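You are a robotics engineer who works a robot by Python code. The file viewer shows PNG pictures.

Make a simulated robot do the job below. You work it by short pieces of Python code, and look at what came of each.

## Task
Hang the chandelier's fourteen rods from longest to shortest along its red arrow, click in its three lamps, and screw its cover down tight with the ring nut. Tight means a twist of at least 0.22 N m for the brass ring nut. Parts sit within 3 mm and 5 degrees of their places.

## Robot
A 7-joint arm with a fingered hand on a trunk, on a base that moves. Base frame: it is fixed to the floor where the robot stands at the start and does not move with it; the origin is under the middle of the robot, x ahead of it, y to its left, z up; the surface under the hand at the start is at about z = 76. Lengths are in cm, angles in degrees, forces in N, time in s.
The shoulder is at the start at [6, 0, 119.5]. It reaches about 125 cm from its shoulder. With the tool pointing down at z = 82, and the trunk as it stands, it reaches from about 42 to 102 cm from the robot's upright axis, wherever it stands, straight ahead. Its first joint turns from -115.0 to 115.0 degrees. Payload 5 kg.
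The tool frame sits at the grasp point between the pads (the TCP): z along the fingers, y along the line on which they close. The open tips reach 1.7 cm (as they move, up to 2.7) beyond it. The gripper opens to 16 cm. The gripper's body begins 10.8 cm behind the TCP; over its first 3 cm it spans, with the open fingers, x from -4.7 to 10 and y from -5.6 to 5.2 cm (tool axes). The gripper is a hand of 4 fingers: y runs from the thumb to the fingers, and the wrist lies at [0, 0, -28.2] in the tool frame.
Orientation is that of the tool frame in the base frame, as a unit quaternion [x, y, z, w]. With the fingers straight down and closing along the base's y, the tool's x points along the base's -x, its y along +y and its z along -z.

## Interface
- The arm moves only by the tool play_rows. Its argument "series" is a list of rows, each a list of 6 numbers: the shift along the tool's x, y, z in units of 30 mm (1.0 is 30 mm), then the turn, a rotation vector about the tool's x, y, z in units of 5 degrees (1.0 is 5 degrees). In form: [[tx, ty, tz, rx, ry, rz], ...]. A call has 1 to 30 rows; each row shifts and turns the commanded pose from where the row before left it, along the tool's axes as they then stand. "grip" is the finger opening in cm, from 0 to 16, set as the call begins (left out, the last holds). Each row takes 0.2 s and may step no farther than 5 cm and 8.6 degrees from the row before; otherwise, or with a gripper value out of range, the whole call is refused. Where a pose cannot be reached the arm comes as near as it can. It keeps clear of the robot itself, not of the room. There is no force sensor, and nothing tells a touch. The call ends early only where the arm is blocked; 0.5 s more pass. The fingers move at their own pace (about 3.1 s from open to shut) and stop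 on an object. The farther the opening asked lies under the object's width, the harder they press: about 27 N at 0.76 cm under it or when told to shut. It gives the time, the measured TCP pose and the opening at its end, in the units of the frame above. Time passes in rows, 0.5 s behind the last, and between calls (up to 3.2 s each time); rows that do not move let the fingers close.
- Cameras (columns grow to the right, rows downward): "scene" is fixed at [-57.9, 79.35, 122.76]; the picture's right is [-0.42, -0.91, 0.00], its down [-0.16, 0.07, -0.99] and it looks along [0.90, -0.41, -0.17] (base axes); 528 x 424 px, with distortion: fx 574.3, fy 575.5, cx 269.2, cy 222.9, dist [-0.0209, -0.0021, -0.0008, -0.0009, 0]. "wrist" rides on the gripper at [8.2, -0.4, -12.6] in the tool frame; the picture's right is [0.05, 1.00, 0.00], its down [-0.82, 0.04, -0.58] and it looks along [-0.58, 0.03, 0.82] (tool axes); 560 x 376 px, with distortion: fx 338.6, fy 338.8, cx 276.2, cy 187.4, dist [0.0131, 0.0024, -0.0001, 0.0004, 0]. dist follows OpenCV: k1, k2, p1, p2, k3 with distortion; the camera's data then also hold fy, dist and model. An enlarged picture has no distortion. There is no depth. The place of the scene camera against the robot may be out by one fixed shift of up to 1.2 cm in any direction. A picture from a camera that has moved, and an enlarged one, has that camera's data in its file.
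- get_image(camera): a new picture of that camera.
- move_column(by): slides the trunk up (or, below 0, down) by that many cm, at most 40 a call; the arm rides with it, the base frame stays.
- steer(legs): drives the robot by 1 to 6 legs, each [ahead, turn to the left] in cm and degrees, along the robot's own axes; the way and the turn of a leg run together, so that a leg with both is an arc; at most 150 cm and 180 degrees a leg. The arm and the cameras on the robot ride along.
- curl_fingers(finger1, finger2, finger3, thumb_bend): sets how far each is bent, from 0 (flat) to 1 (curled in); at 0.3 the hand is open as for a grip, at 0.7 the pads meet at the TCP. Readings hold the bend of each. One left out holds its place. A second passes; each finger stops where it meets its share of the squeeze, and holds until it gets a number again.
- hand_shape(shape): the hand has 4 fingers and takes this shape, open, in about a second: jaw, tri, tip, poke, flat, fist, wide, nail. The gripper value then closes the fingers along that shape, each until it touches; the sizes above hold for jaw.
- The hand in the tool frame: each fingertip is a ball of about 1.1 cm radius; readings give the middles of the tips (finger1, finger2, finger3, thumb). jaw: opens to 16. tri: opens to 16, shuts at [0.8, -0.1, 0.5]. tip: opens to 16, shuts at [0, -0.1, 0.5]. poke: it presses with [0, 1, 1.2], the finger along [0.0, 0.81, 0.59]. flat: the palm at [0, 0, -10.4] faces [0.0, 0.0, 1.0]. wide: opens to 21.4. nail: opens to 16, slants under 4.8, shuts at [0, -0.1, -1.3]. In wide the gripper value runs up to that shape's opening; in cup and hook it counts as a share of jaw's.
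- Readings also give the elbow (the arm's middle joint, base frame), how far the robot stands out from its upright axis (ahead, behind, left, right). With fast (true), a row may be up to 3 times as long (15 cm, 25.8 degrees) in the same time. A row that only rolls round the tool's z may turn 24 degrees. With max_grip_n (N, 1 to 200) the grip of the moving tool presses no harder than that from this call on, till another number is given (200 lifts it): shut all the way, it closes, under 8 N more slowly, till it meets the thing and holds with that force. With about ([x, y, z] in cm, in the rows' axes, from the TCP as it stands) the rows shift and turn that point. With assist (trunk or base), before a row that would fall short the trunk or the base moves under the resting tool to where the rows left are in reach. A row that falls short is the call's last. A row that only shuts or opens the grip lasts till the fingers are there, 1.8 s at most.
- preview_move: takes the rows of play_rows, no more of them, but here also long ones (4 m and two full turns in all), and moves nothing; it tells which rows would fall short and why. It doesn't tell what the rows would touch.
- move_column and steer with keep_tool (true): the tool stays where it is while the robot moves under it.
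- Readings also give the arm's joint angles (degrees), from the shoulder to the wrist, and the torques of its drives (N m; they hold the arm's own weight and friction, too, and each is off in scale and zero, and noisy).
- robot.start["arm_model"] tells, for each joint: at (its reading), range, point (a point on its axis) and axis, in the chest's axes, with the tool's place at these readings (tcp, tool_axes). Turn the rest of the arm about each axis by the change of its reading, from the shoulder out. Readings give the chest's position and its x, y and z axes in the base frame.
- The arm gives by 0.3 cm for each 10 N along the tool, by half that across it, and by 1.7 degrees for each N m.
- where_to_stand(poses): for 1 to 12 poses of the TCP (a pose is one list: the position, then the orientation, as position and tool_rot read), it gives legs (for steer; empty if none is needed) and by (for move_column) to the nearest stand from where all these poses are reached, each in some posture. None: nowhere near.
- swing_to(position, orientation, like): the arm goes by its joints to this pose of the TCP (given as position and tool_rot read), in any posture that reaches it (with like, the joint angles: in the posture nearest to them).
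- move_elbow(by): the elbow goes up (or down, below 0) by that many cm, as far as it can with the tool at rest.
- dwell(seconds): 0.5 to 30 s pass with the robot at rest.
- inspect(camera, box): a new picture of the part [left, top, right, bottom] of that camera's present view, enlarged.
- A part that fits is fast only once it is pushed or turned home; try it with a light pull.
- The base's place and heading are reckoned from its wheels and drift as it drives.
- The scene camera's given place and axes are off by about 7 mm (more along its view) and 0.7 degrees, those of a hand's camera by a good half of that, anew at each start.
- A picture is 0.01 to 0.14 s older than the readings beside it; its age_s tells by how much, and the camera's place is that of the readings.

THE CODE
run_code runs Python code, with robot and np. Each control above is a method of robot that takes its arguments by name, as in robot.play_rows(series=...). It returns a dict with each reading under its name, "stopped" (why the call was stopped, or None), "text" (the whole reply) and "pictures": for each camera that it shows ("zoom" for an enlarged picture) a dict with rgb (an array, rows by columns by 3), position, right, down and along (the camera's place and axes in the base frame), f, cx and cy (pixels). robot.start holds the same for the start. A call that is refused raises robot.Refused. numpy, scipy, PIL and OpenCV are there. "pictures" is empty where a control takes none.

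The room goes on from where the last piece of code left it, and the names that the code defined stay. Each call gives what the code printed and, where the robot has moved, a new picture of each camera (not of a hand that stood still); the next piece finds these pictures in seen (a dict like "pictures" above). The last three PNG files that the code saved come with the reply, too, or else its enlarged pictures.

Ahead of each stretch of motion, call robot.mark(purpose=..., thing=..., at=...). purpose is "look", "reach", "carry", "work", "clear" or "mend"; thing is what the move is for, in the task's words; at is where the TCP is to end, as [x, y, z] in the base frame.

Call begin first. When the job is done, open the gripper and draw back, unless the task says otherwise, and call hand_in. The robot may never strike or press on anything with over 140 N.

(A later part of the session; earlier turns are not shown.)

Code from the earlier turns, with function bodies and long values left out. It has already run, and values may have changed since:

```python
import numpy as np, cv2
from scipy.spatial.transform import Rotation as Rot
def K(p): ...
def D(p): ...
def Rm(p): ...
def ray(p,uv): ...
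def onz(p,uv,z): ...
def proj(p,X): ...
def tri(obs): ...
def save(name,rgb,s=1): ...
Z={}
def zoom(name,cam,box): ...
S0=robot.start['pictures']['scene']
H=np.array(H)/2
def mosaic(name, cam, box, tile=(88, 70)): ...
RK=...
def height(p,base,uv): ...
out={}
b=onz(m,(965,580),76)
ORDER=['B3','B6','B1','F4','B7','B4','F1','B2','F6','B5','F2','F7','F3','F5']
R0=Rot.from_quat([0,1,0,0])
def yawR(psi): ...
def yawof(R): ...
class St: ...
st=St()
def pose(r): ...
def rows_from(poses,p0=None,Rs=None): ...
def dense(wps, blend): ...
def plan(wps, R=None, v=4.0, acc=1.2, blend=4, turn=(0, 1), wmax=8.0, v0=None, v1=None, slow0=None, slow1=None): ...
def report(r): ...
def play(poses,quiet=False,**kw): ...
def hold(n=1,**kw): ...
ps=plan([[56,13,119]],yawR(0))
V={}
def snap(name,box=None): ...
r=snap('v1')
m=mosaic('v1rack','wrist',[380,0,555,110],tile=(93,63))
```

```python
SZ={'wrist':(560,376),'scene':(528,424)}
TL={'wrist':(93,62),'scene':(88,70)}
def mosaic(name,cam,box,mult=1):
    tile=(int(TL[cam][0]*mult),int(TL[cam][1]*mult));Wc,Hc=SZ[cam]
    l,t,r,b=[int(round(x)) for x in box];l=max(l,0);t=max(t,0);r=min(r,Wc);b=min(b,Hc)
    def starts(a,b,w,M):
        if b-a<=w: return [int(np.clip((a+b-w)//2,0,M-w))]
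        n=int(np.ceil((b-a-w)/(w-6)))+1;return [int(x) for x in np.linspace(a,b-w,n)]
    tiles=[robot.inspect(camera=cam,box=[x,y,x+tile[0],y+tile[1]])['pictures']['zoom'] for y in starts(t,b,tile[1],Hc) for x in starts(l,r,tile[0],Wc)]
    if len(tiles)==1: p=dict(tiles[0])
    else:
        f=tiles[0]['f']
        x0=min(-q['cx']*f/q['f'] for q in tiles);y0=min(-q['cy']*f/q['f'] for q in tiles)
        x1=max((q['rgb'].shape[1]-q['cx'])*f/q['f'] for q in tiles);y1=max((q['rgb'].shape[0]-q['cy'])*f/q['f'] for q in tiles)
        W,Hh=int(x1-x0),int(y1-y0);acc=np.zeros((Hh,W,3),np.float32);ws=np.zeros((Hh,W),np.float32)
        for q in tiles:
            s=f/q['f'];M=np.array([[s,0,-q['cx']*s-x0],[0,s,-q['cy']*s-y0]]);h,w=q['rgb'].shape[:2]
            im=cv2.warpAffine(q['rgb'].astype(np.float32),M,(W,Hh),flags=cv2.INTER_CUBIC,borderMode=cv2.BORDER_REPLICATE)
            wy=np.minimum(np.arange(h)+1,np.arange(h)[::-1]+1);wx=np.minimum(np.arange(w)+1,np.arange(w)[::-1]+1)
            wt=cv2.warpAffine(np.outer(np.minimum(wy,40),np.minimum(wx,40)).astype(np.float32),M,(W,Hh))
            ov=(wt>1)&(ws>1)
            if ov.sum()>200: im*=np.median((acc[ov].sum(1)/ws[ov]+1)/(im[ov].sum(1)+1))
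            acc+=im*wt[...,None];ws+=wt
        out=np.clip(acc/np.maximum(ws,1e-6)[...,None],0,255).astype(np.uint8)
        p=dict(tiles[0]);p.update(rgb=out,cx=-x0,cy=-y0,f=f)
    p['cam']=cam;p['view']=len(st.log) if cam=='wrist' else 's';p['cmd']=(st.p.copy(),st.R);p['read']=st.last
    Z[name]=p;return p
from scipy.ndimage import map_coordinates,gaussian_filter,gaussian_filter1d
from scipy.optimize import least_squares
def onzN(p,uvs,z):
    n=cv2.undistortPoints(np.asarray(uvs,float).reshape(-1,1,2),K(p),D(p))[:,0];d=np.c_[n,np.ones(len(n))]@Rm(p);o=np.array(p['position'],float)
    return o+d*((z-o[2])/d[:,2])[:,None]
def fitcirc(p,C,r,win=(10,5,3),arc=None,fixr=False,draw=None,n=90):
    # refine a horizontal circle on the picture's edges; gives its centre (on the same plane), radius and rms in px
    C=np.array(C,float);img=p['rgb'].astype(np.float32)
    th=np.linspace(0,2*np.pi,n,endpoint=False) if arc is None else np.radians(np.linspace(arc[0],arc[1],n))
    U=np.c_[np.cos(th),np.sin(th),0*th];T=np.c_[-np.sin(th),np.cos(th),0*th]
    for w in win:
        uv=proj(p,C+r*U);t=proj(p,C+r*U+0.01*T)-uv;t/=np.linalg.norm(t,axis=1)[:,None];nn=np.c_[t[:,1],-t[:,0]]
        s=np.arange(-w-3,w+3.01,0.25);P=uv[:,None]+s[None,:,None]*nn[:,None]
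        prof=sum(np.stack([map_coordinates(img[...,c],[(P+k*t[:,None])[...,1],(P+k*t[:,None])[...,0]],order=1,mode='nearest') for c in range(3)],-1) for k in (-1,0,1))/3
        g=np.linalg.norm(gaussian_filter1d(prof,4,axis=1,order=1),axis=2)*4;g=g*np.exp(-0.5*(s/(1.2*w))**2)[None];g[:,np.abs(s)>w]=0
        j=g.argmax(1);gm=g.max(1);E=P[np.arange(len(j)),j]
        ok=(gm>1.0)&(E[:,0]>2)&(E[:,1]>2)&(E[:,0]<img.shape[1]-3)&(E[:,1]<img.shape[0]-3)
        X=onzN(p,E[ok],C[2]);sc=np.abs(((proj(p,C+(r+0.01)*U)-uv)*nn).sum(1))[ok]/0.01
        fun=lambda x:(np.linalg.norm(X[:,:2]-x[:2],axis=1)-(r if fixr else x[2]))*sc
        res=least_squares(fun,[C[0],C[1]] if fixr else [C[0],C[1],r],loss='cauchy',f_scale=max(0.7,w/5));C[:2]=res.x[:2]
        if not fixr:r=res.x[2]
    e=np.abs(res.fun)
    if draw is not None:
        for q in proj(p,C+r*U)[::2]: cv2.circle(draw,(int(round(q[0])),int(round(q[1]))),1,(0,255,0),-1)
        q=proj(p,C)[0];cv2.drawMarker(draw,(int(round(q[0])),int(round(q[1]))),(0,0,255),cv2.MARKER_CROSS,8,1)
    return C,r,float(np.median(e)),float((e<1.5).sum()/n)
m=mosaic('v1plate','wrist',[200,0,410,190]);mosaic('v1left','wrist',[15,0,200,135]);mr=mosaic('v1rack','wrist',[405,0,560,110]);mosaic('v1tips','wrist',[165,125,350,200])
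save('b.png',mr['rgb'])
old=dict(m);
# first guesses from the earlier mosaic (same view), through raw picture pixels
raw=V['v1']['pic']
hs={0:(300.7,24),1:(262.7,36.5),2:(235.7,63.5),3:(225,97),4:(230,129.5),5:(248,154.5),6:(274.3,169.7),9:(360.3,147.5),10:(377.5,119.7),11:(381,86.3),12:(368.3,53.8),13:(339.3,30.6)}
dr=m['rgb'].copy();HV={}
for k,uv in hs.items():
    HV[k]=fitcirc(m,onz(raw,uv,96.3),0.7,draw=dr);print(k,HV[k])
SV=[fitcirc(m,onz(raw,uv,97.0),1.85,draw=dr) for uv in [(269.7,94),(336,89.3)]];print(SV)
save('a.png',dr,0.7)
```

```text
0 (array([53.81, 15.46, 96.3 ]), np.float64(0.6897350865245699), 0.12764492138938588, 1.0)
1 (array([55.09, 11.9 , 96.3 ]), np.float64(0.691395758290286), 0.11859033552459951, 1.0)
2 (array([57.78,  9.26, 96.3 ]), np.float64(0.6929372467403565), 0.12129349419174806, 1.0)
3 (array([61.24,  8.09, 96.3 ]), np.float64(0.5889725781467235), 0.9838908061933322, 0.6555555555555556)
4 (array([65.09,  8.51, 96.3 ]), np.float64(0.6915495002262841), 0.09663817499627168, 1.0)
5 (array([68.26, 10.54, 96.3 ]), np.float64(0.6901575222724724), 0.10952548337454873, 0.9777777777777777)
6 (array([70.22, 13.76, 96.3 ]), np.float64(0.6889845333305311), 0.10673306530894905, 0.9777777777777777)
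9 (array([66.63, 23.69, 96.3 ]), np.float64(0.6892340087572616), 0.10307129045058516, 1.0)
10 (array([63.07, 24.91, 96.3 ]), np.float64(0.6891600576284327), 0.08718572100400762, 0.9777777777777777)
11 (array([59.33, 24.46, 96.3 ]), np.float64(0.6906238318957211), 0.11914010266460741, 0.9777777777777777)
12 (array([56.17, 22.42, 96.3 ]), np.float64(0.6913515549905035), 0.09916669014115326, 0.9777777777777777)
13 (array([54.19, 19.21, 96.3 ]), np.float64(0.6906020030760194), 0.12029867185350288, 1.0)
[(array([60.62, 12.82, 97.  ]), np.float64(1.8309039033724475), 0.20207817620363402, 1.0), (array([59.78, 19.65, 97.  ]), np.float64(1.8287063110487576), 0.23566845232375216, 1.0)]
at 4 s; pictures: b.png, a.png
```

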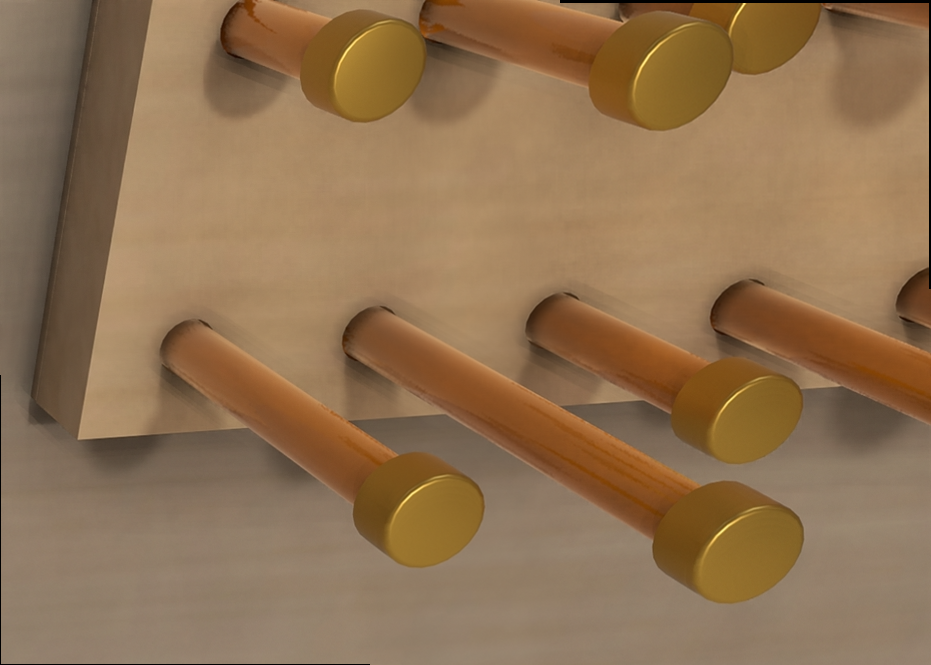

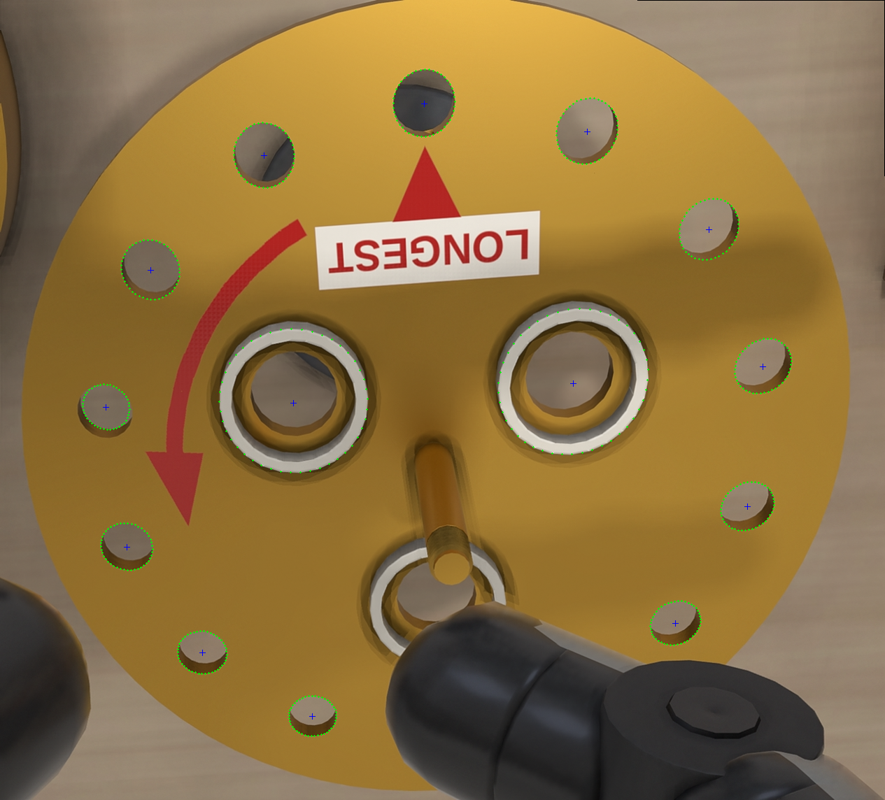

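```python
OBS=[]  # (pic, feature name, pixel, sigma in picture px)
def addc(p,name,C,sig=0.6): OBS.append((p,name,proj(p,C)[0],sig))
def addp(p,name,uv,sig=1.5): OBS.append((p,name,np.array(uv,float),sig))
for nme in ('plate','rack0','right0'): Z[nme].update(cam='scene',view='s')
for nme in ('w0plate','w0nut'): Z[nme].update(cam='wrist',view=0,read=robot.start)
m=Z['v1plate']
for k in HV:
    if k!=3: addc(m,'h%d'%k,HV[k][0])
addc(m,'sock0',SV[0][0]);addc(m,'sock2',SV[1][0])
dr=m['rgb'].copy()
c=fitcirc(m,onz(m,(451/0.7,568/0.7),102.2),0.35,draw=dr,win=(5,3));print('stud',c);addc(m,'stud',c[0],1)
# scene holes
P=Z['plate'];dr=P['rgb'].copy()
for k,h in enumerate(H):
    if k==6: continue
    c=fitcirc(P,onz(P,h,96.3),0.69,win=(3,2),fixr=True,draw=dr);print(k,c);addc(P,'h%d'%k,c[0],0.6)
addp(P,'stud',(530/2,144/2),1)
for nme,uv in (('sock0',(726,416)),('sock1',(416,386)),('sock2',(440,451))):
    c=fitcirc(P,onz(P,np.array(uv)/2,97.0),1.83,win=(2,2),draw=dr);print(nme,c);addc(P,nme,c[0],0.8)
save('a.png',dr,2)
Wp=Z['w0plate'];dr=Wp['rgb'].copy()
for k,u in zip((5,6,7),[(368,66),(519,222),(745,262)]):
    c=fitcirc(Wp,onz(Wp,np.array(u)/1.5,96.3),0.69,draw=dr,win=(4,3));print(k,c);addc(Wp,'h%d'%k,c[0],0.7)
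Wn=Z['w0nut'];d2=Wn['rgb'].copy()
c=fitcirc(Wn,onz(Wn,(157/1.5,107/1.5),78.5),1.5,win=(4,2),arc=(-130,50),draw=d2);print('lampB',c);cB0=c
save('b.png',np.vstack([dr,d2]))
ml=Z['v1left'];dr=ml['rgb'].copy();raw=V['v1']['pic']
cB=fitcirc(ml,onz(raw,(36.3,121),78.5),1.5,win=(8,3,2),arc=(-110,20),draw=dr)
cC=fitcirc(ml,onz(raw,(39.3,77.5),78.5),1.5,win=(8,3,2),arc=(-130,10),draw=dr)
cK=fitcirc(ml,onz(raw,(122.8,32.5),81),1.75,win=(8,3,2),draw=dr)
cH=fitcirc(ml,onz(raw,(122.8,32.5),81),0.6,win=(6,3,2),draw=dr)
print(cB,cC,cK,cH,sep='\n');save('c.png',dr[:850,:1200])
```

```text
stud (array([ 62.38,  16.54, 102.2 ]), np.float64(0.39882775973568063), 0.14974382029177905, 0.9333333333333333)
0 (array([53.19, 15.12, 96.3 ]), 0.69, 0.13750588369910066, 1.0)
1 (array([54.4 , 11.61, 96.3 ]), 0.69, 0.23585496126654243, 1.0)
2 (array([57.02,  8.99, 96.3 ]), 0.69, 0.1841237179021, 1.0)
3 (array([60.54,  7.78, 96.3 ]), 0.69, 0.0689094823033356, 1.0)
4 (array([64.24,  8.21, 96.3 ]), 0.69, 0.0479645452048527, 1.0)
5 (array([67.43, 10.2 , 96.3 ]), 0.69, 0.22914774791394207, 1.0)
7 (array([69.89, 17.06, 96.3 ]), 0.69, 0.17268320078989308, 0.9888888888888889)
8 (array([68.66, 20.57, 96.3 ]), 0.69, 0.21479023898453242, 1.0)
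9 (array([66.04, 23.2 , 96.3 ]), 0.69, 0.20595379617470272, 1.0)
10 (array([62.53, 24.42, 96.3 ]), 0.69, 0.21939146899106787, 1.0)
11 (array([58.81, 23.99, 96.3 ]), 0.69, 0.2174203161041303, 1.0)
12 (array([55.63, 21.99, 96.3 ]), 0.69, 0.21538950695676506, 1.0)
13 (array([53.62, 18.83, 96.3 ]), 0.69, 0.19064589036053686, 1.0)
sock0 (array([59.51, 12.72, 97.  ]), np.float64(1.8139020384283122), 0.1936374851746575, 0.9666666666666667)
sock1 (array([65.03, 16.79, 97.  ]), np.float64(1.8002457316826903), 0.3178767301760803, 1.0)
sock2 (array([58.75, 19.49, 97.  ]), np.float64(1.8222746336177267), 0.244722828827039, 0.9333333333333333)
5 (array([68.02, 10.34, 96.3 ]), np.float64(0.6907712135565046), 0.08752144774723726, 1.0)
6 (array([70.  , 13.54, 96.3 ]), np.float64(0.6903880287065353), 0.05370098237683929, 0.9888888888888889)
7 (array([70.38, 17.28, 96.3 ]), np.float64(0.6895754178658859), 0.06022911344441553, 0.9888888888888889)
lampB (array([ 73.92, -26.74,  78.5 ]), np.float64(1.479258456861412), 0.020747397065865092, 1.0)
(array([ 74.05, -26.21,  78.5 ]), np.float64(1.4617296866685092), 0.032146870778057064, 1.0)
(array([ 66.64, -23.07,  78.5 ]), np.float64(1.461389163607204), 0.06572061970022225, 1.0)
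(array([58.75, -7.65, 81.  ]), np.float64(1.7838659673945525), 0.07797934319662603, 1.0)
(array([58.75, -7.65, 81.  ]), np.float64(0.612183785644395), 0.04086636910047963, 1.0)
at 4 s; pictures: a.png, b.png, c.png
```

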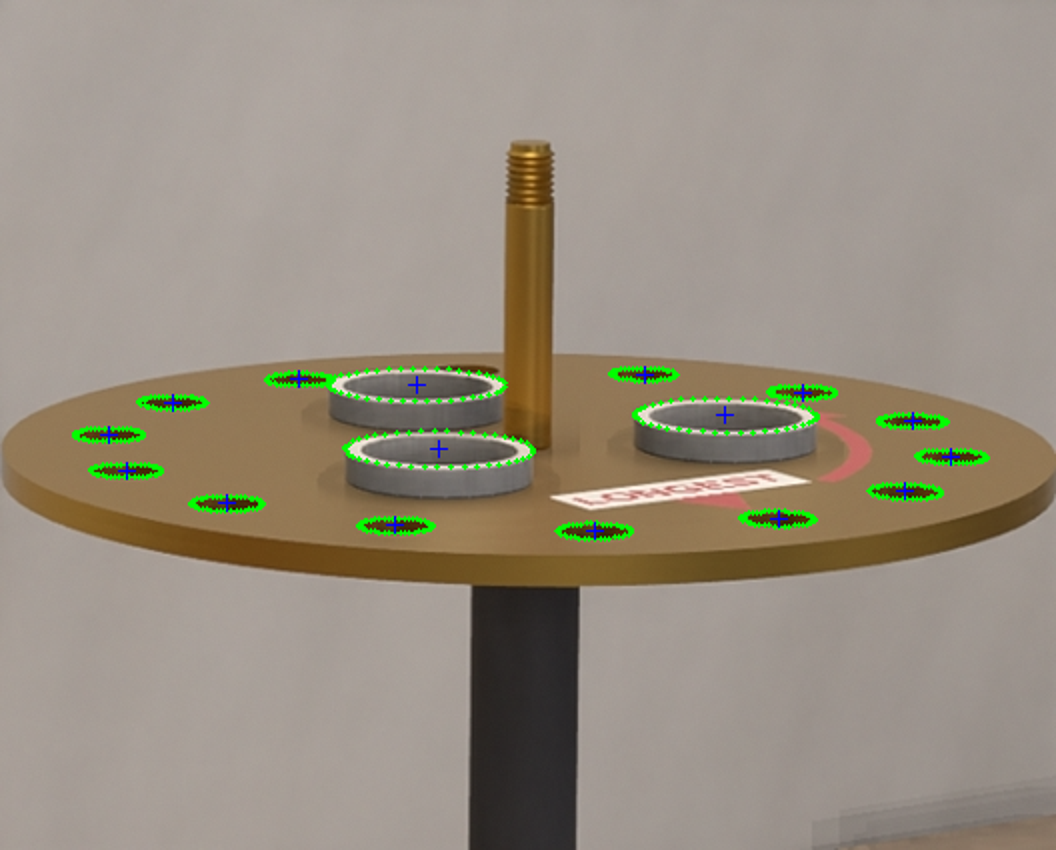

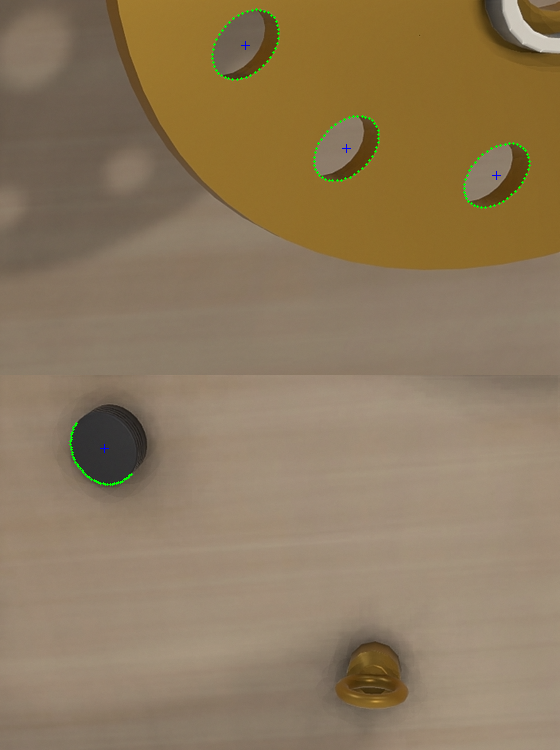

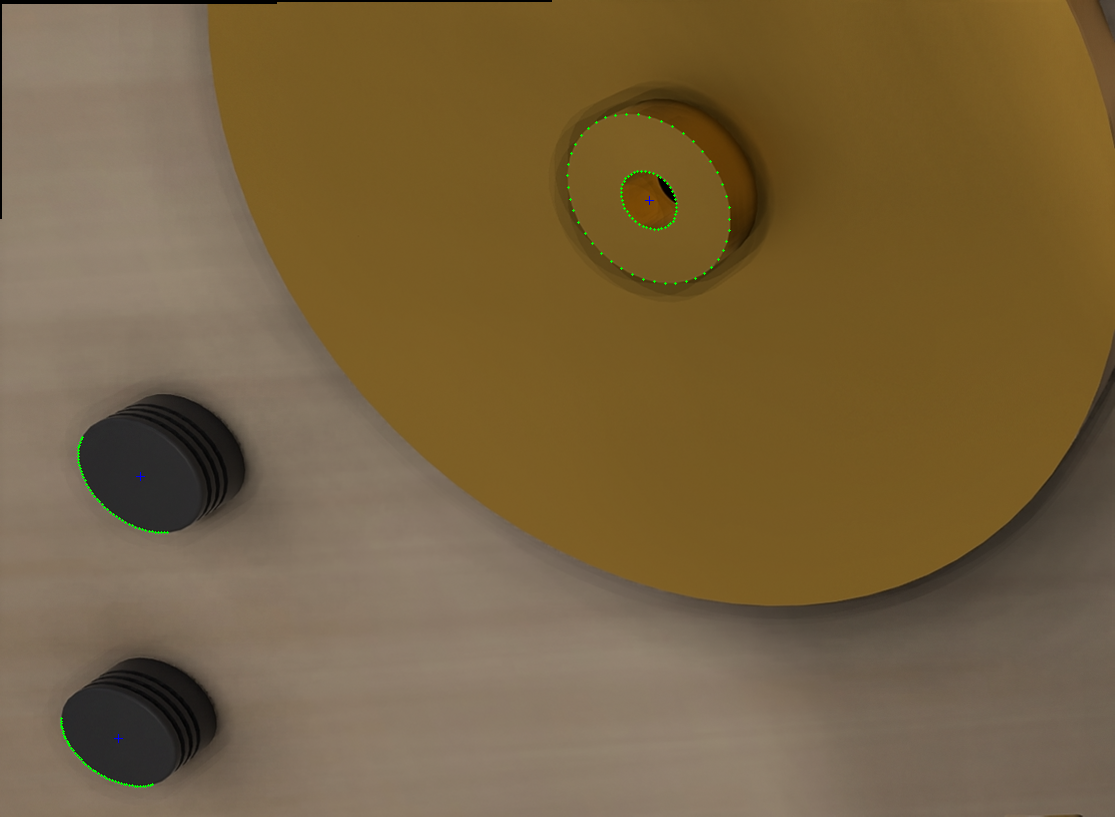

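```python
addc(Wn,'lampB',cB0[0],1.2);addc(ml,'lampB',cB[0],1.5);addc(ml,'lampC',cC[0],1.5);addc(ml,'knob',cH[0],0.8)
mr_=Z['right0']
addp(mr_,'lampB',(846,495.5),1.5);addp(mr_,'lampC',(892,541),1.5);addp(mr_,'knob',(722,567.5),1);addp(mr_,'lampA',(323,817),1.5)
for k,(t,h) in RK.items(): addp(Z['rack0'],'t'+k,t,1.5);addp(Z['rack0'],'r'+k,h,1.5)
robot.mark(purpose='reach',thing='longest rod',at=[59.8,53.8,95.3])
r=play(plan([[59,48,110],[59.8,53.8,103]],yawR(-40),blend=8,turn=(0,0.9)),grip=3.6)
print(r['fingertips'])
snap('v2')
m=mosaic('v2rack','wrist',[100,0,480,200],mult=2);save('a.png',m['rgb'])
```

```text
t 7.2 pos [ 59.79  53.91 103.  ] err [-0.01  0.11  0.  ] roterr [0.   0.   0.01] yaw -40.0 grip 3.66 stopped None
[[3.02, 12.47, -1.45], [0.08, 2.8, 0.55], [-2.97, 12.5, -1.49], [-0.04, -3.09, 0.42]]
at 7 s; pictures: scene, wrist, a.png
```

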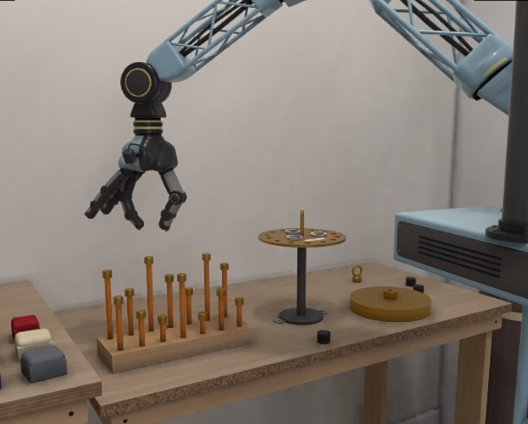

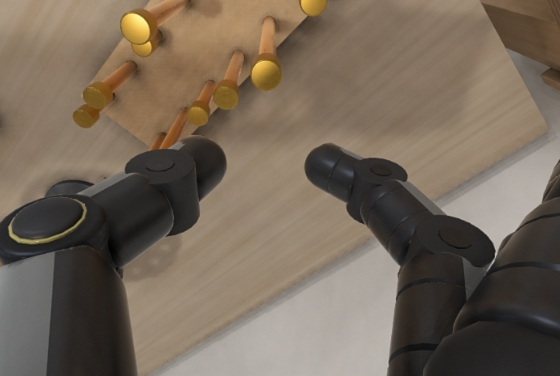

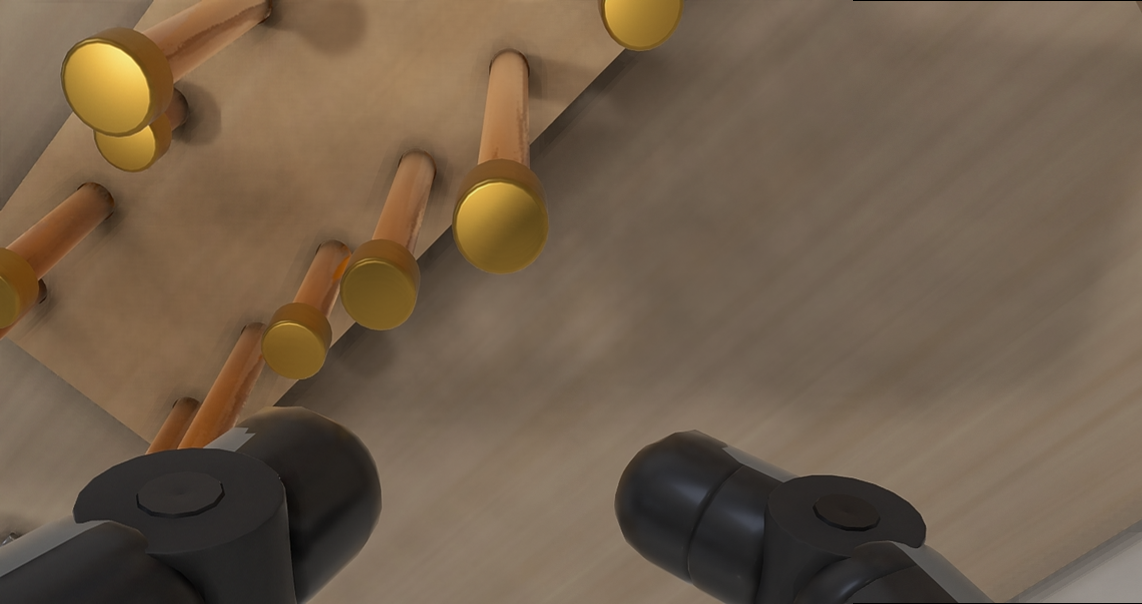

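```python
m=mosaic('v2rack','wrist',[65,0,345,200]);raw=V['v2']['pic']
def away(p,C,half=85):
    d=np.array(C[:2])-np.array(p['position'][:2]);a=np.degrees(np.arctan2(d[1],d[0]));return (a-half,a+half)
def fithead(p,C,dr=None,win=(12,5,2),half=90,**kw):
    return fitcirc(p,C,0.98,win=win,arc=away(p,C,half),draw=dr,**kw)
dr=m['rgb'].copy()
ztop={k:95.3-0.9*i for i,k in enumerate(ORDER)}
G=dict(B3=(266.7,75.7),B4=(226.3,97),B5=(198,115.7),F4=(135.3,27.7),F6=(94.5,97))
for k,uv in G.items():
    c=fithead(m,onz(raw,uv,ztop[k]-0.1),dr);print(k,c);addc(m,'e'+k,c[0],1.2)
mr=Z['v1rack'];d2=mr['rgb'].copy()
for k,uv in dict(F7=(377,73),F6=(678,78),B7=(435,520),B6=(742,552),B5=(750,418)).items():
    c=fithead(mr,onz(mr,uv,ztop[k]-0.1),d2,win=(6,3,2),half=80);print(k,c);addc(mr,'e'+k,c[0],1.5)
save('a.png',dr);save('b.png',d2)
print(m['rgb'].shape)
```

```text
B3 (array([57.87, 54.61, 95.2 ]), np.float64(0.9552929340850098), 0.14816792765931222, 1.0)
B4 (array([58.37, 50.19, 90.7 ]), np.float64(0.9537782843167889), 0.13064786005088014, 0.9777777777777777)
B5 (array([58.87, 45.79, 87.1 ]), np.float64(0.9545710406688575), 0.06212963347914317, 0.9777777777777777)
F4 (array([51.33, 49.3 , 92.5 ]), np.float64(0.9548733152239246), 0.2048021427980114, 0.9888888888888889)
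F6 (array([52.39, 40.47, 88.  ]), np.float64(0.9540106037354713), 0.22064628885613616, 0.9777777777777777)
F7 (array([53.25, 36.41, 85.3 ]), np.float64(0.9446750208750672), 0.12377766729238229, 0.9777777777777777)
F6 (array([52.73, 40.81, 88.  ]), np.float64(0.9435084196834783), 0.15133634555109732, 0.9888888888888889)
B7 (array([60.26, 37.29, 91.6 ]), np.float64(0.9343399538979381), 0.1059779154608763, 1.0)
B6 (array([59.73, 41.69, 94.3 ]), np.float64(0.931835697746929), 0.09521122887706282, 1.0)
B5 (array([59.16, 46.02, 87.1 ]), np.float64(0.9327444298440224), 0.09244183017652075, 1.0)
(1211, 1694, 3)
at 7 s; pictures: a.png, b.png
```

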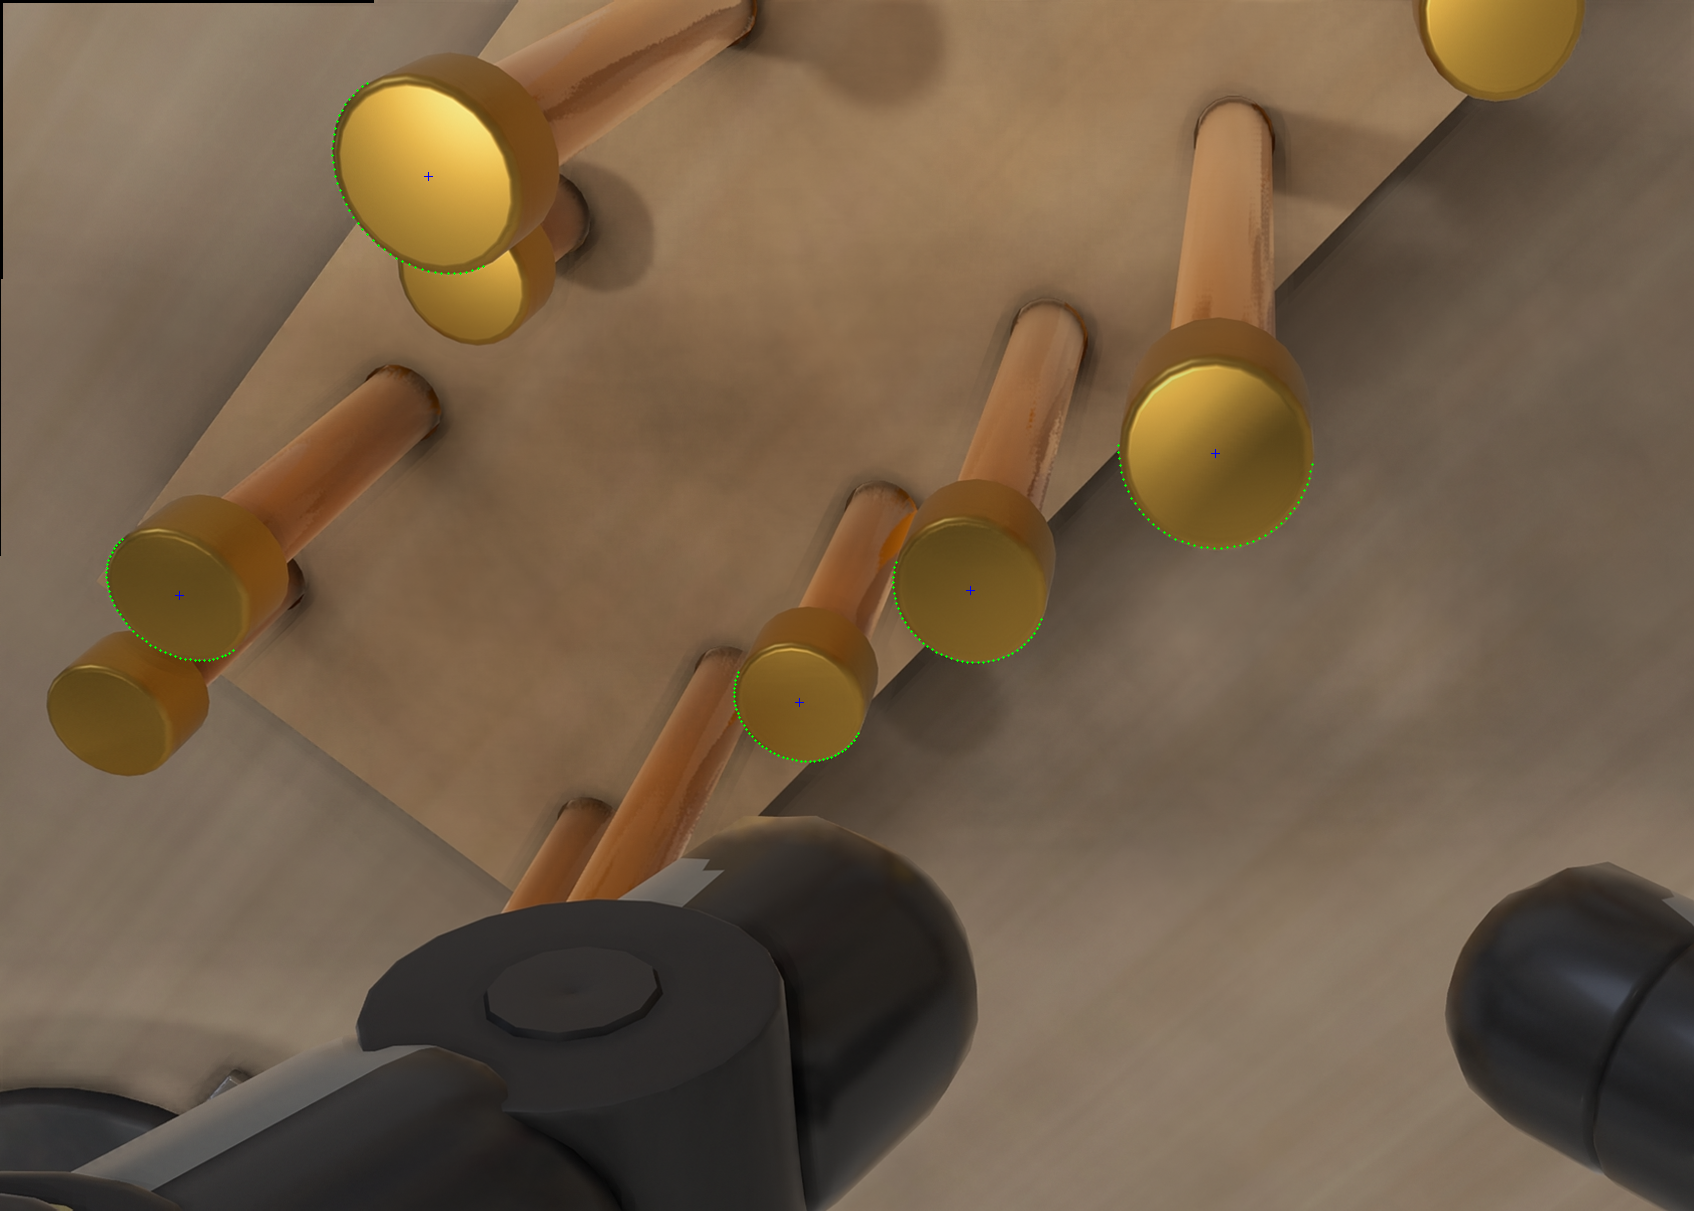

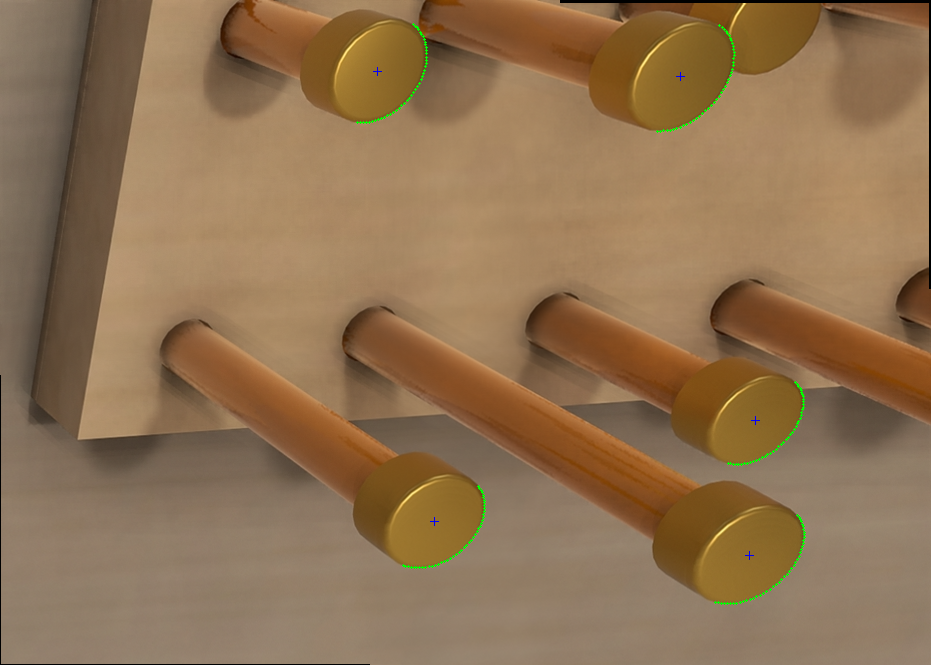

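```python
def fitball(p,C,r,arc,dr=None,win=(25,8,3)):
    # sphere outline; arc in picture degrees (0 right, 90 up). gives unit direction (camera axes) and half angle
    img=p['rgb'].astype(np.float32);c=Rm(p)@(np.array(C)-p['position']);d=np.linalg.norm(c);c/=d;al=np.arcsin(r/d)
    th=np.radians(np.linspace(*arc,80));Km=K(p)
    def pts(c,al):
        e1=np.cross([0,1,0],c);e1/=np.linalg.norm(e1);e2=np.cross(e1,c)
        v=np.cos(al)*c+np.sin(al)*(np.cos(th)[:,None]*e1+np.sin(th)[:,None]*e2);v=v@Km.T;return v[:,:2]/v[:,2:]
    for w in win:
        uv=pts(c,al);nn=pts(c,al+1e-3)-uv;nn/=np.linalg.norm(nn,axis=1)[:,None]
        s=np.arange(-w-3,w+3.01,0.25);P=uv[:,None]+s[None,:,None]*nn[:,None]
        prof=map_coordinates(img.mean(2),[P[...,1],P[...,0]],order=1,mode='nearest');g=gaussian_filter1d(prof,4,axis=1,order=1);g[:,np.abs(s)>w]=0
        E=P[np.arange(len(th)),g.argmax(1)];v=np.c_[E,np.ones(len(E))]@np.linalg.inv(Km).T;v/=np.linalg.norm(v,axis=1)[:,None]
        def fun(x):
            cc=np.r_[x[:2],1];cc/=np.linalg.norm(cc);return (np.arccos(v@cc)-x[2])*p['f']
        res=least_squares(fun,[c[0]/c[2],c[1]/c[2],al],loss='cauchy',f_scale=max(1,w/5),x_scale=1e-3);c=np.r_[res.x[:2],1];c/=np.linalg.norm(c);al=res.x[2]
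    u=(Km@(c/c[2]))[:2]
    if dr is not None:
        for q in pts(c,al): cv2.circle(dr,(int(q[0]),int(q[1])),1,(0,255,0),-1)
        cv2.drawMarker(dr,(int(u[0]),int(u[1])),(255,0,0))
    return u,d*np.sin(al),np.median(np.abs(res.fun))
m=Z['v2rack'];dr=m['rgb'].copy();pp,RR=pose(st.last);ft=np.array(st.last['fingertips'])
f2=fitball(m,pp+RR.apply(ft[1]),1.05,(105,225),dr);f4=fitball(m,pp+RR.apply(ft[3]),1.25,(-25,75),dr)
print(f2,f4,proj(m,pp+RR.apply(ft[[1,3]])));save('a.png',dr[750:,600:])
TIPS=[(m,ft[1],f2[0]),(m,ft[3],f4[0])]
PN=dict(pcx=62.2,pcy=16.5,pz=96.3,pR=8.45,pph=187.,sr=4.0,sdz=0.7,studz=102.2,rx=55.0,ry=49.7,rang=96.5,rp=4.45,rg=7.0,rz=79.6,t0=95.3,ts=0.9,
        lAx=46,lAy=19,lBx=74,lBy=-26.5,lCx=66.6,lCy=-23,lz=78.5,kx=58.7,ky=-7.6,kz=81.)
NAMES=list(PN)
def feat(n,q,lean=None):
    if n[0]=='h':
        a=np.radians(q['pph']+360/14*int(n[1:]));return np.array([q['pcx']+q['pR']*np.cos(a),q['pcy']+q['pR']*np.sin(a),q['pz']])
    if n.startswith('sock'):
        a=np.radians(q['pph']+60+120*int(n[4]));return np.array([q['pcx']+q['sr']*np.cos(a),q['pcy']+q['sr']*np.sin(a),q['pz']+q['sdz']])
    if n=='stud': return np.array([q['pcx'],q['pcy'],q['studz']])
    if n.startswith('lamp'): return np.array([q['l%sx'%n[4]],q['l%sy'%n[4]],q['lz']])
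    if n=='knob': return np.array([q['kx'],q['ky'],q['kz']])
    k=n[1:];a=np.radians(q['rang']);u=np.array([np.cos(a),np.sin(a)]);w=np.array([u[1],-u[0]])
    xy=np.array([q['rx'],q['ry']])+u*q['rp']*(4-int(k[1]))+w*q['rg']*(0.5 if k[0]=='B' else -0.5)
    zt=q['t0']-q['ts']*ORDER.index(k)
    return np.r_[xy,{'r':q['rz'],'t':zt,'e':zt-0.1}[n[0]]]
CAL=dict(he=np.zeros(6),sc=np.zeros(6),dv={},q=dict(PN))
def corr(p,he=None,sc=None,dv=None):
    # the picture with the calibrated camera pose
    he=CAL['he'] if he is None else he;sc=CAL['sc'] if sc is None else sc
    o=np.array(p['position'],float);M=Rot.from_matrix(Rm(p).T)
    if p['cam']=='scene': o=o+sc[:3];M=M*Rot.from_rotvec(sc[3:],degrees=True)
    else:
        tp,tR=pose(p['read']);o=o+tR.apply(he[:3]);M=M*Rot.from_rotvec(he[3:],degrees=True)
        dv=CAL['dv'].get(p['view'],np.zeros(6)) if dv is None else dv
        dR=Rot.from_rotvec(dv[3:],degrees=True);o=tp+dv[:3]+dR.apply(o-tp);M=dR*M
    q=dict(p);A=M.as_matrix().T;q.update(position=o,right=A[0],down=A[1],along=A[2]);return q
def pj(p,X):
    Xc=(np.atleast_2d(X)-p['position'])@Rm(p).T;return Xc[:,:2]/Xc[:,2:]*p['f']+[p['cx'],p['cy']]
def BA(verbose=True,sp=0.06,sr_=0.1):
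    views=sorted({o[0]['view'] for o in OBS if o[0]['cam']=='wrist'});grp={}
    for o in OBS: grp.setdefault(id(o[0]),[]).append(o)
    def unpack(x): return x[:6],x[6:12],dict(zip(NAMES,x[12:12+len(NAMES)])),dict(zip(views,x[12+len(NAMES):].reshape(-1,6)))
    def fun(x,lab=False):
        he,sc,q,dv=unpack(x);r=[];L=[]
        for g in grp.values():
            p=g[0][0];c=corr(p,he,sc,dv.get(p['view']));e=pj(c,np.array([feat(o[1],q) for o in g]))-np.array([o[2] for o in g])
            r.append((e/np.array([o[3] for o in g])[:,None]).ravel());L+=[(p['view'],o[1],ee) for o,ee in zip(g,e)]
        if lab: return L
        for p,t,uv in TIPS:
            tp,tR=pose(p['read']);c=corr(p,he,sc,np.zeros(6));r.append((pj(c,tp+tR.apply(t))[0]-uv)/10)
        r+=[he[:3]/0.25,he[3:]/0.3,sc[:3]/0.8,sc[3:]/0.5,[(q['lz']-PN['lz'])/3,(q['lAx']-PN['lAx'])/10]]
        for v in views: r+=[dv[v][:3]/sp,dv[v][3:]/sr_]
        return np.concatenate(r)
    x0=np.r_[CAL['he'],CAL['sc'],[CAL['q'][n] for n in NAMES],np.concatenate([CAL['dv'].get(v,np.zeros(6)) for v in views])]
    res=least_squares(fun,x0,loss='soft_l1',f_scale=2,x_scale='jac');he,sc,q,dv=unpack(res.x);CAL.update(he=he,sc=sc,q=q,dv=dv)
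    sd=np.sqrt(np.diag(np.linalg.pinv(res.jac.T@res.jac)))
    if verbose:
        print('cost',res.cost,len(res.fun));print('he',he,sd[:6]);print('sc',sc,sd[6:12]);print(' '.join('%s=%.2f(%.2f)'%(n,q[n],s) for n,s in zip(NAMES,sd[12:])))
        for v in views[-4:]: print(v,dv[v])
        print([(v,n,np.round(e,1)) for v,n,e in fun(res.x,True) if np.abs(e).max()>2.5])
BA()
print(feat('tB3',CAL['q']))
```

```text
(array([1635.25,  987.27]), np.float64(0.9870347995032615), np.float64(1.601154498250692)) (array([909.87, 984.89]), np.float64(0.8289350096043884), np.float64(2.215977325878507)) [[1648.77 1017.71]
 [ 862.49 1006.51]]
cost 21.080520314908547 196
he [ 0.11 -0.1  -0.39 -0.32  0.24  0.06] [0.13 0.09 0.21 0.1  0.09 0.1 ]
sc [-1.18  0.23  0.56  0.05 -0.4  -0.18] [0.35 0.28 0.25 0.06 0.11 0.04]
pcx=62.11(0.13) pcy=16.50(0.08) pz=96.73(0.19) pR=8.49(0.02) pph=187.06(0.11) sr=4.00(0.01) sdz=0.60(0.02) studz=102.90(0.19) rx=54.94(0.14) ry=49.86(0.09) rang=97.12(0.12) rp=4.40(0.01) rg=7.01(0.02) rz=79.80(0.18) t0=96.01(0.19) ts=0.90(0.00) lAx=45.81(0.27) lAy=19.26(0.16) lBx=74.36(0.17) lBy=-26.58(0.15) lCx=66.86(0.17) lCy=-23.40(0.15) lz=78.31(0.19) kx=58.80(0.16) ky=-7.74(0.12) kz=81.06(0.18)
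0 [ 0.04  0.06 -0.01  0.06 -0.08 -0.01]
1 [-0.18 -0.04  0.03 -0.07  0.07  0.  ]
2 [ 0.08 -0.01 -0.02  0.01 -0.04  0.02]
[]
[57.88 54.66 96.01]
at 7 s; pictures: a.png
```

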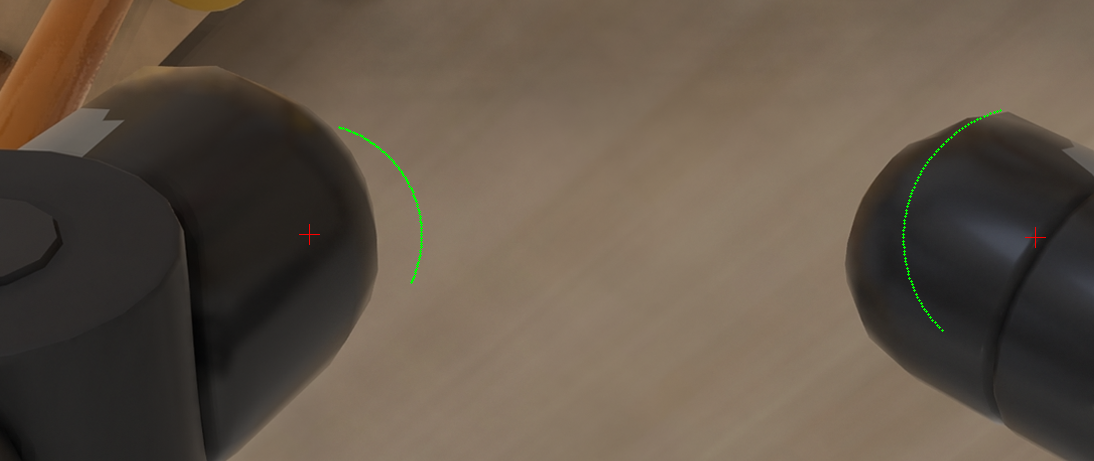

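```python
dr=m['rgb'].copy()
def at_dist(p,uv,d): o,v=ray(p,uv);return o+v*d
d2_=np.linalg.norm(pp+RR.apply(ft[1])-m['position']);d4_=np.linalg.norm(pp+RR.apply(ft[3])-m['position'])
f2=fitball(m,at_dist(m,(1585,1003),d2_),1.05,(115,225),dr,win=(15,6,3));f4=fitball(m,at_dist(m,(810,990),d4_),1.25,(-35,70),dr,win=(15,6,3))
print(f2,f4);save('a.png',dr[750:,600:])
TIPS=[(m,ft[1],f2[0]),(m,ft[3],f4[0])]
BA();print(feat('tB3',CAL['q']))
c=corr(m,dv=np.zeros(6));print(pj(c,pp+RR.apply(ft[[1,3]])))
```

```text
(array([1582.37, 1009.32]), np.float64(1.0245024864959351), np.float64(0.6327081011390494)) (array([818.74, 991.87]), np.float64(1.168924572917182), np.float64(0.9853929579627073))
cost 13.382728359702515 196
he [ 0.1   0.37 -0.14 -0.33  0.14  0.18] [0.11 0.07 0.16 0.1  0.09 0.1 ]
sc [-0.68  0.9   0.34  0.05 -0.23 -0.15] [0.28 0.28 0.21 0.06 0.11 0.04]
pcx=62.21(0.10) pcy=16.91(0.07) pz=96.55(0.15) pR=8.48(0.01) pph=186.88(0.10) sr=3.99(0.01) sdz=0.60(0.02) studz=102.70(0.15) rx=55.17(0.10) ry=50.24(0.09) rang=96.93(0.12) rp=4.39(0.01) rg=6.99(0.02) rz=79.65(0.15) t0=95.83(0.15) ts=0.90(0.00) lAx=45.95(0.25) lAy=19.71(0.16) lBx=74.32(0.16) lBy=-26.14(0.12) lCx=66.83(0.16) lCy=-22.94(0.12) lz=78.16(0.17) kx=58.84(0.13) ky=-7.27(0.10) kz=80.91(0.16)
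0 [ 0.04  0.05 -0.01  0.06 -0.08 -0.01]
1 [-0.08 -0.04  0.03 -0.06  0.05 -0.01]
2 [ 0.03 -0.01 -0.02  0.01 -0.02  0.01]
[]
[58.11 55.02 95.83]
[[1590.22 1004.72]
 [ 811.06  996.01]]
at 7 s; pictures: a.png
```

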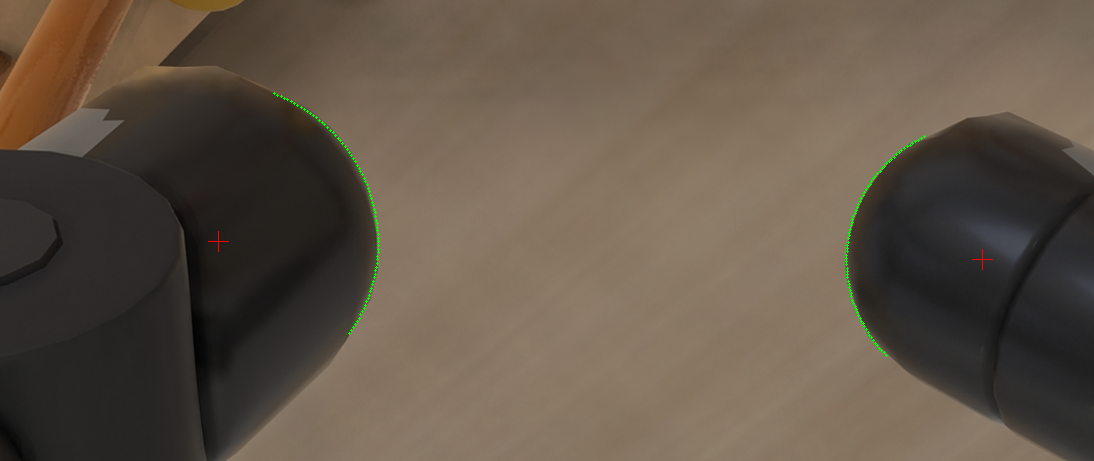

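```python
def zat(name,cam,X,half=None):
    base=S0 if cam=='scene' else None
    if cam=='scene': p=dict(S0,cam='scene',view='s')
    else:
        p=dict(robot.get_image(camera='wrist')['pictures']['wrist'],cam='wrist',view=len(st.log),read=st.last)
    uv=proj(corr(p),X);lo,hi=uv.min(0),uv.max(0);h=np.array(half or (20,20))
    return mosaic(name,cam,[lo[0]-h[0],lo[1]-h[1],hi[0]+h[0],hi[1]+h[1]])
tw=pp+RR.apply(ft);s=zat('s2','scene',tw[[1,3]]);cs=corr(s);dr=s['rgb'].copy()
g2=fitball(cs,tw[1],1.05,(-30,60),dr,win=(8,4,2));g4=fitball(cs,tw[3],1.17,(150,260),dr,win=(8,4,2));print(g2,g4,pj(cs,tw[[1,3]]))
for q in pj(cs,tw): cv2.drawMarker(dr,(int(q[0]),int(q[1])),(0,255,255),cv2.MARKER_CROSS,6)
save('a.png',dr,2)
```

```text
(array([188.53, 216.85]), np.float64(1.1739475157199948), np.float64(0.2235025291138263)) (array([347.05, 217.64]), np.float64(1.2947104137861358), np.float64(0.23419320811799121)) [[190.96 213.01]
 [345.23 216.83]]
at 7 s; pictures: a.png
```

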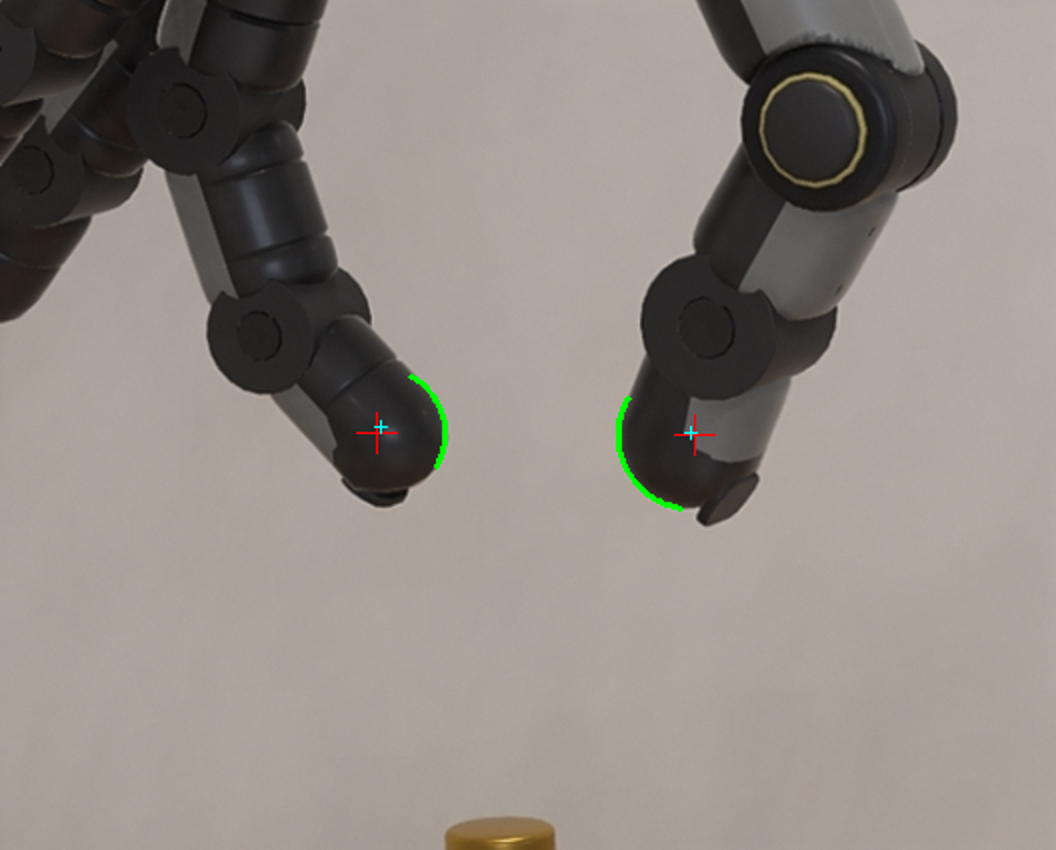

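```python
TIPS+= [(s,ft[1],g2[0]),(s,ft[3],g4[0])]
import inspect as _i
def BA(verbose=True,sp=0.06,sr_=0.1):
    views=sorted({o[0]['view'] for o in OBS if o[0]['cam']=='wrist'});grp={}
    for o in OBS: grp.setdefault(id(o[0]),[]).append(o)
    def unpack(x): return x[:6],x[6:12],dict(zip(NAMES,x[12:12+len(NAMES)])),dict(zip(views,x[12+len(NAMES):].reshape(-1,6)))
    def fun(x,lab=False):
        he,sc,q,dv=unpack(x);r=[];L=[]
        for g in grp.values():
            p=g[0][0];c=corr(p,he,sc,dv.get(p['view']));e=pj(c,np.array([feat(o[1],q) for o in g]))-np.array([o[2] for o in g])
            r.append((e/np.array([o[3] for o in g])[:,None]).ravel());L+=[(p['view'],o[1],ee) for o,ee in zip(g,e)]
        if lab: return L
        for p,t,uv in TIPS:
            tp,tR=pose(p['read']);c=corr(p,he,sc,np.zeros(6));r.append((pj(c,tp+tR.apply(t))[0]-uv)/(10 if p['cam']=='wrist' else 3))
        r+=[he[:3]/0.25,he[3:]/0.3,sc[:3]/0.8,sc[3:]/0.5,[(q['lz']-PN['lz'])/3,(q['lAx']-PN['lAx'])/10]]
        for v in views: r+=[dv[v][:3]/sp,dv[v][3:]/sr_]
        return np.concatenate(r)
    x0=np.r_[CAL['he'],CAL['sc'],[CAL['q'][n] for n in NAMES],np.concatenate([CAL['dv'].get(v,np.zeros(6)) for v in views])]
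    res=least_squares(fun,x0,loss='soft_l1',f_scale=2,x_scale='jac');he,sc,q,dv=unpack(res.x);CAL.update(he=he,sc=sc,q=q,dv=dv)
    sd=np.sqrt(np.diag(np.linalg.pinv(res.jac.T@res.jac)))
    if verbose:
        print('cost',res.cost,len(res.fun));print('he',he,sd[:6]);print('sc',sc,sd[6:12]);print(' '.join('%s=%.2f(%.2f)'%(n,q[n],s) for n,s in zip(NAMES,sd[12:])))
        for v in views[-4:]: print(v,dv[v])
        print([(v,n,np.round(e,1)) for v,n,e in fun(res.x,True) if np.abs(e).max()>2.5])
BA()
st.p=st.p+np.array([-0.03,0.13,0])   # the commanded pose lay that far from my first guess
PIN=np.array([0.02,-0.12,0.48])
def grasp_pose(k,psi,depth=0.47):
    R=yawR(psi);return feat('t'+k,CAL['q'])-[0,0,depth]-R.apply(PIN),R
g,R=grasp_pose('B3',-40);print(g)
r=play(plan([g+[0,0,3],g],R,blend=2,slow1=(2,1.0)))
print(r['fingertips'])
w=zat('g0w','wrist',[feat('tB3',CAL['q'])],half=(60,30));s=zat('g0s','scene',[feat('tB3',CAL['q'])])
save('a.png',w['rgb']);save('b.png',s['rgb'],1.5)
```

```text
cost 14.271069935874944 200
he [ 0.13  0.37 -0.2  -0.33  0.14  0.19] [0.09 0.06 0.1  0.1  0.09 0.1 ]
sc [-0.68  0.92  0.4   0.05 -0.22 -0.15] [0.27 0.24 0.15 0.06 0.1  0.04]
pcx=62.19(0.09) pcy=16.92(0.06) pz=96.61(0.08) pR=8.48(0.01) pph=186.87(0.10) sr=3.99(0.01) sdz=0.60(0.02) studz=102.76(0.08) rx=55.16(0.10) ry=50.24(0.06) rang=96.92(0.11) rp=4.39(0.01) rg=6.99(0.02) rz=79.71(0.08) t0=95.89(0.08) ts=0.89(0.00) lAx=45.94(0.24) lAy=19.72(0.15) lBx=74.29(0.14) lBy=-26.13(0.12) lCx=66.81(0.14) lCy=-22.93(0.12) lz=78.22(0.11) kx=58.82(0.12) ky=-7.27(0.09) kz=80.97(0.10)
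0 [ 0.04  0.05 -0.01  0.06 -0.07 -0.01]
1 [-0.08 -0.04  0.03 -0.06  0.05 -0.02]
2 [ 0.03 -0.02 -0.01  0.   -0.02  0.01]
[]
[58.19 55.1  95.9 ]
t 8.8 pos [58.24 55.14 95.8 ] err [ 0.05  0.04 -0.1 ] roterr [ 0.07 -0.15  0.12] yaw -39.9 grip 3.66 stopped None
[[3.02, 12.47, -1.45], [0.08, 2.8, 0.55], [-2.97, 12.5, -1.49], [-0.04, -3.09, 0.42]]
at 9 s; pictures: scene, wrist, a.png, b.png
```

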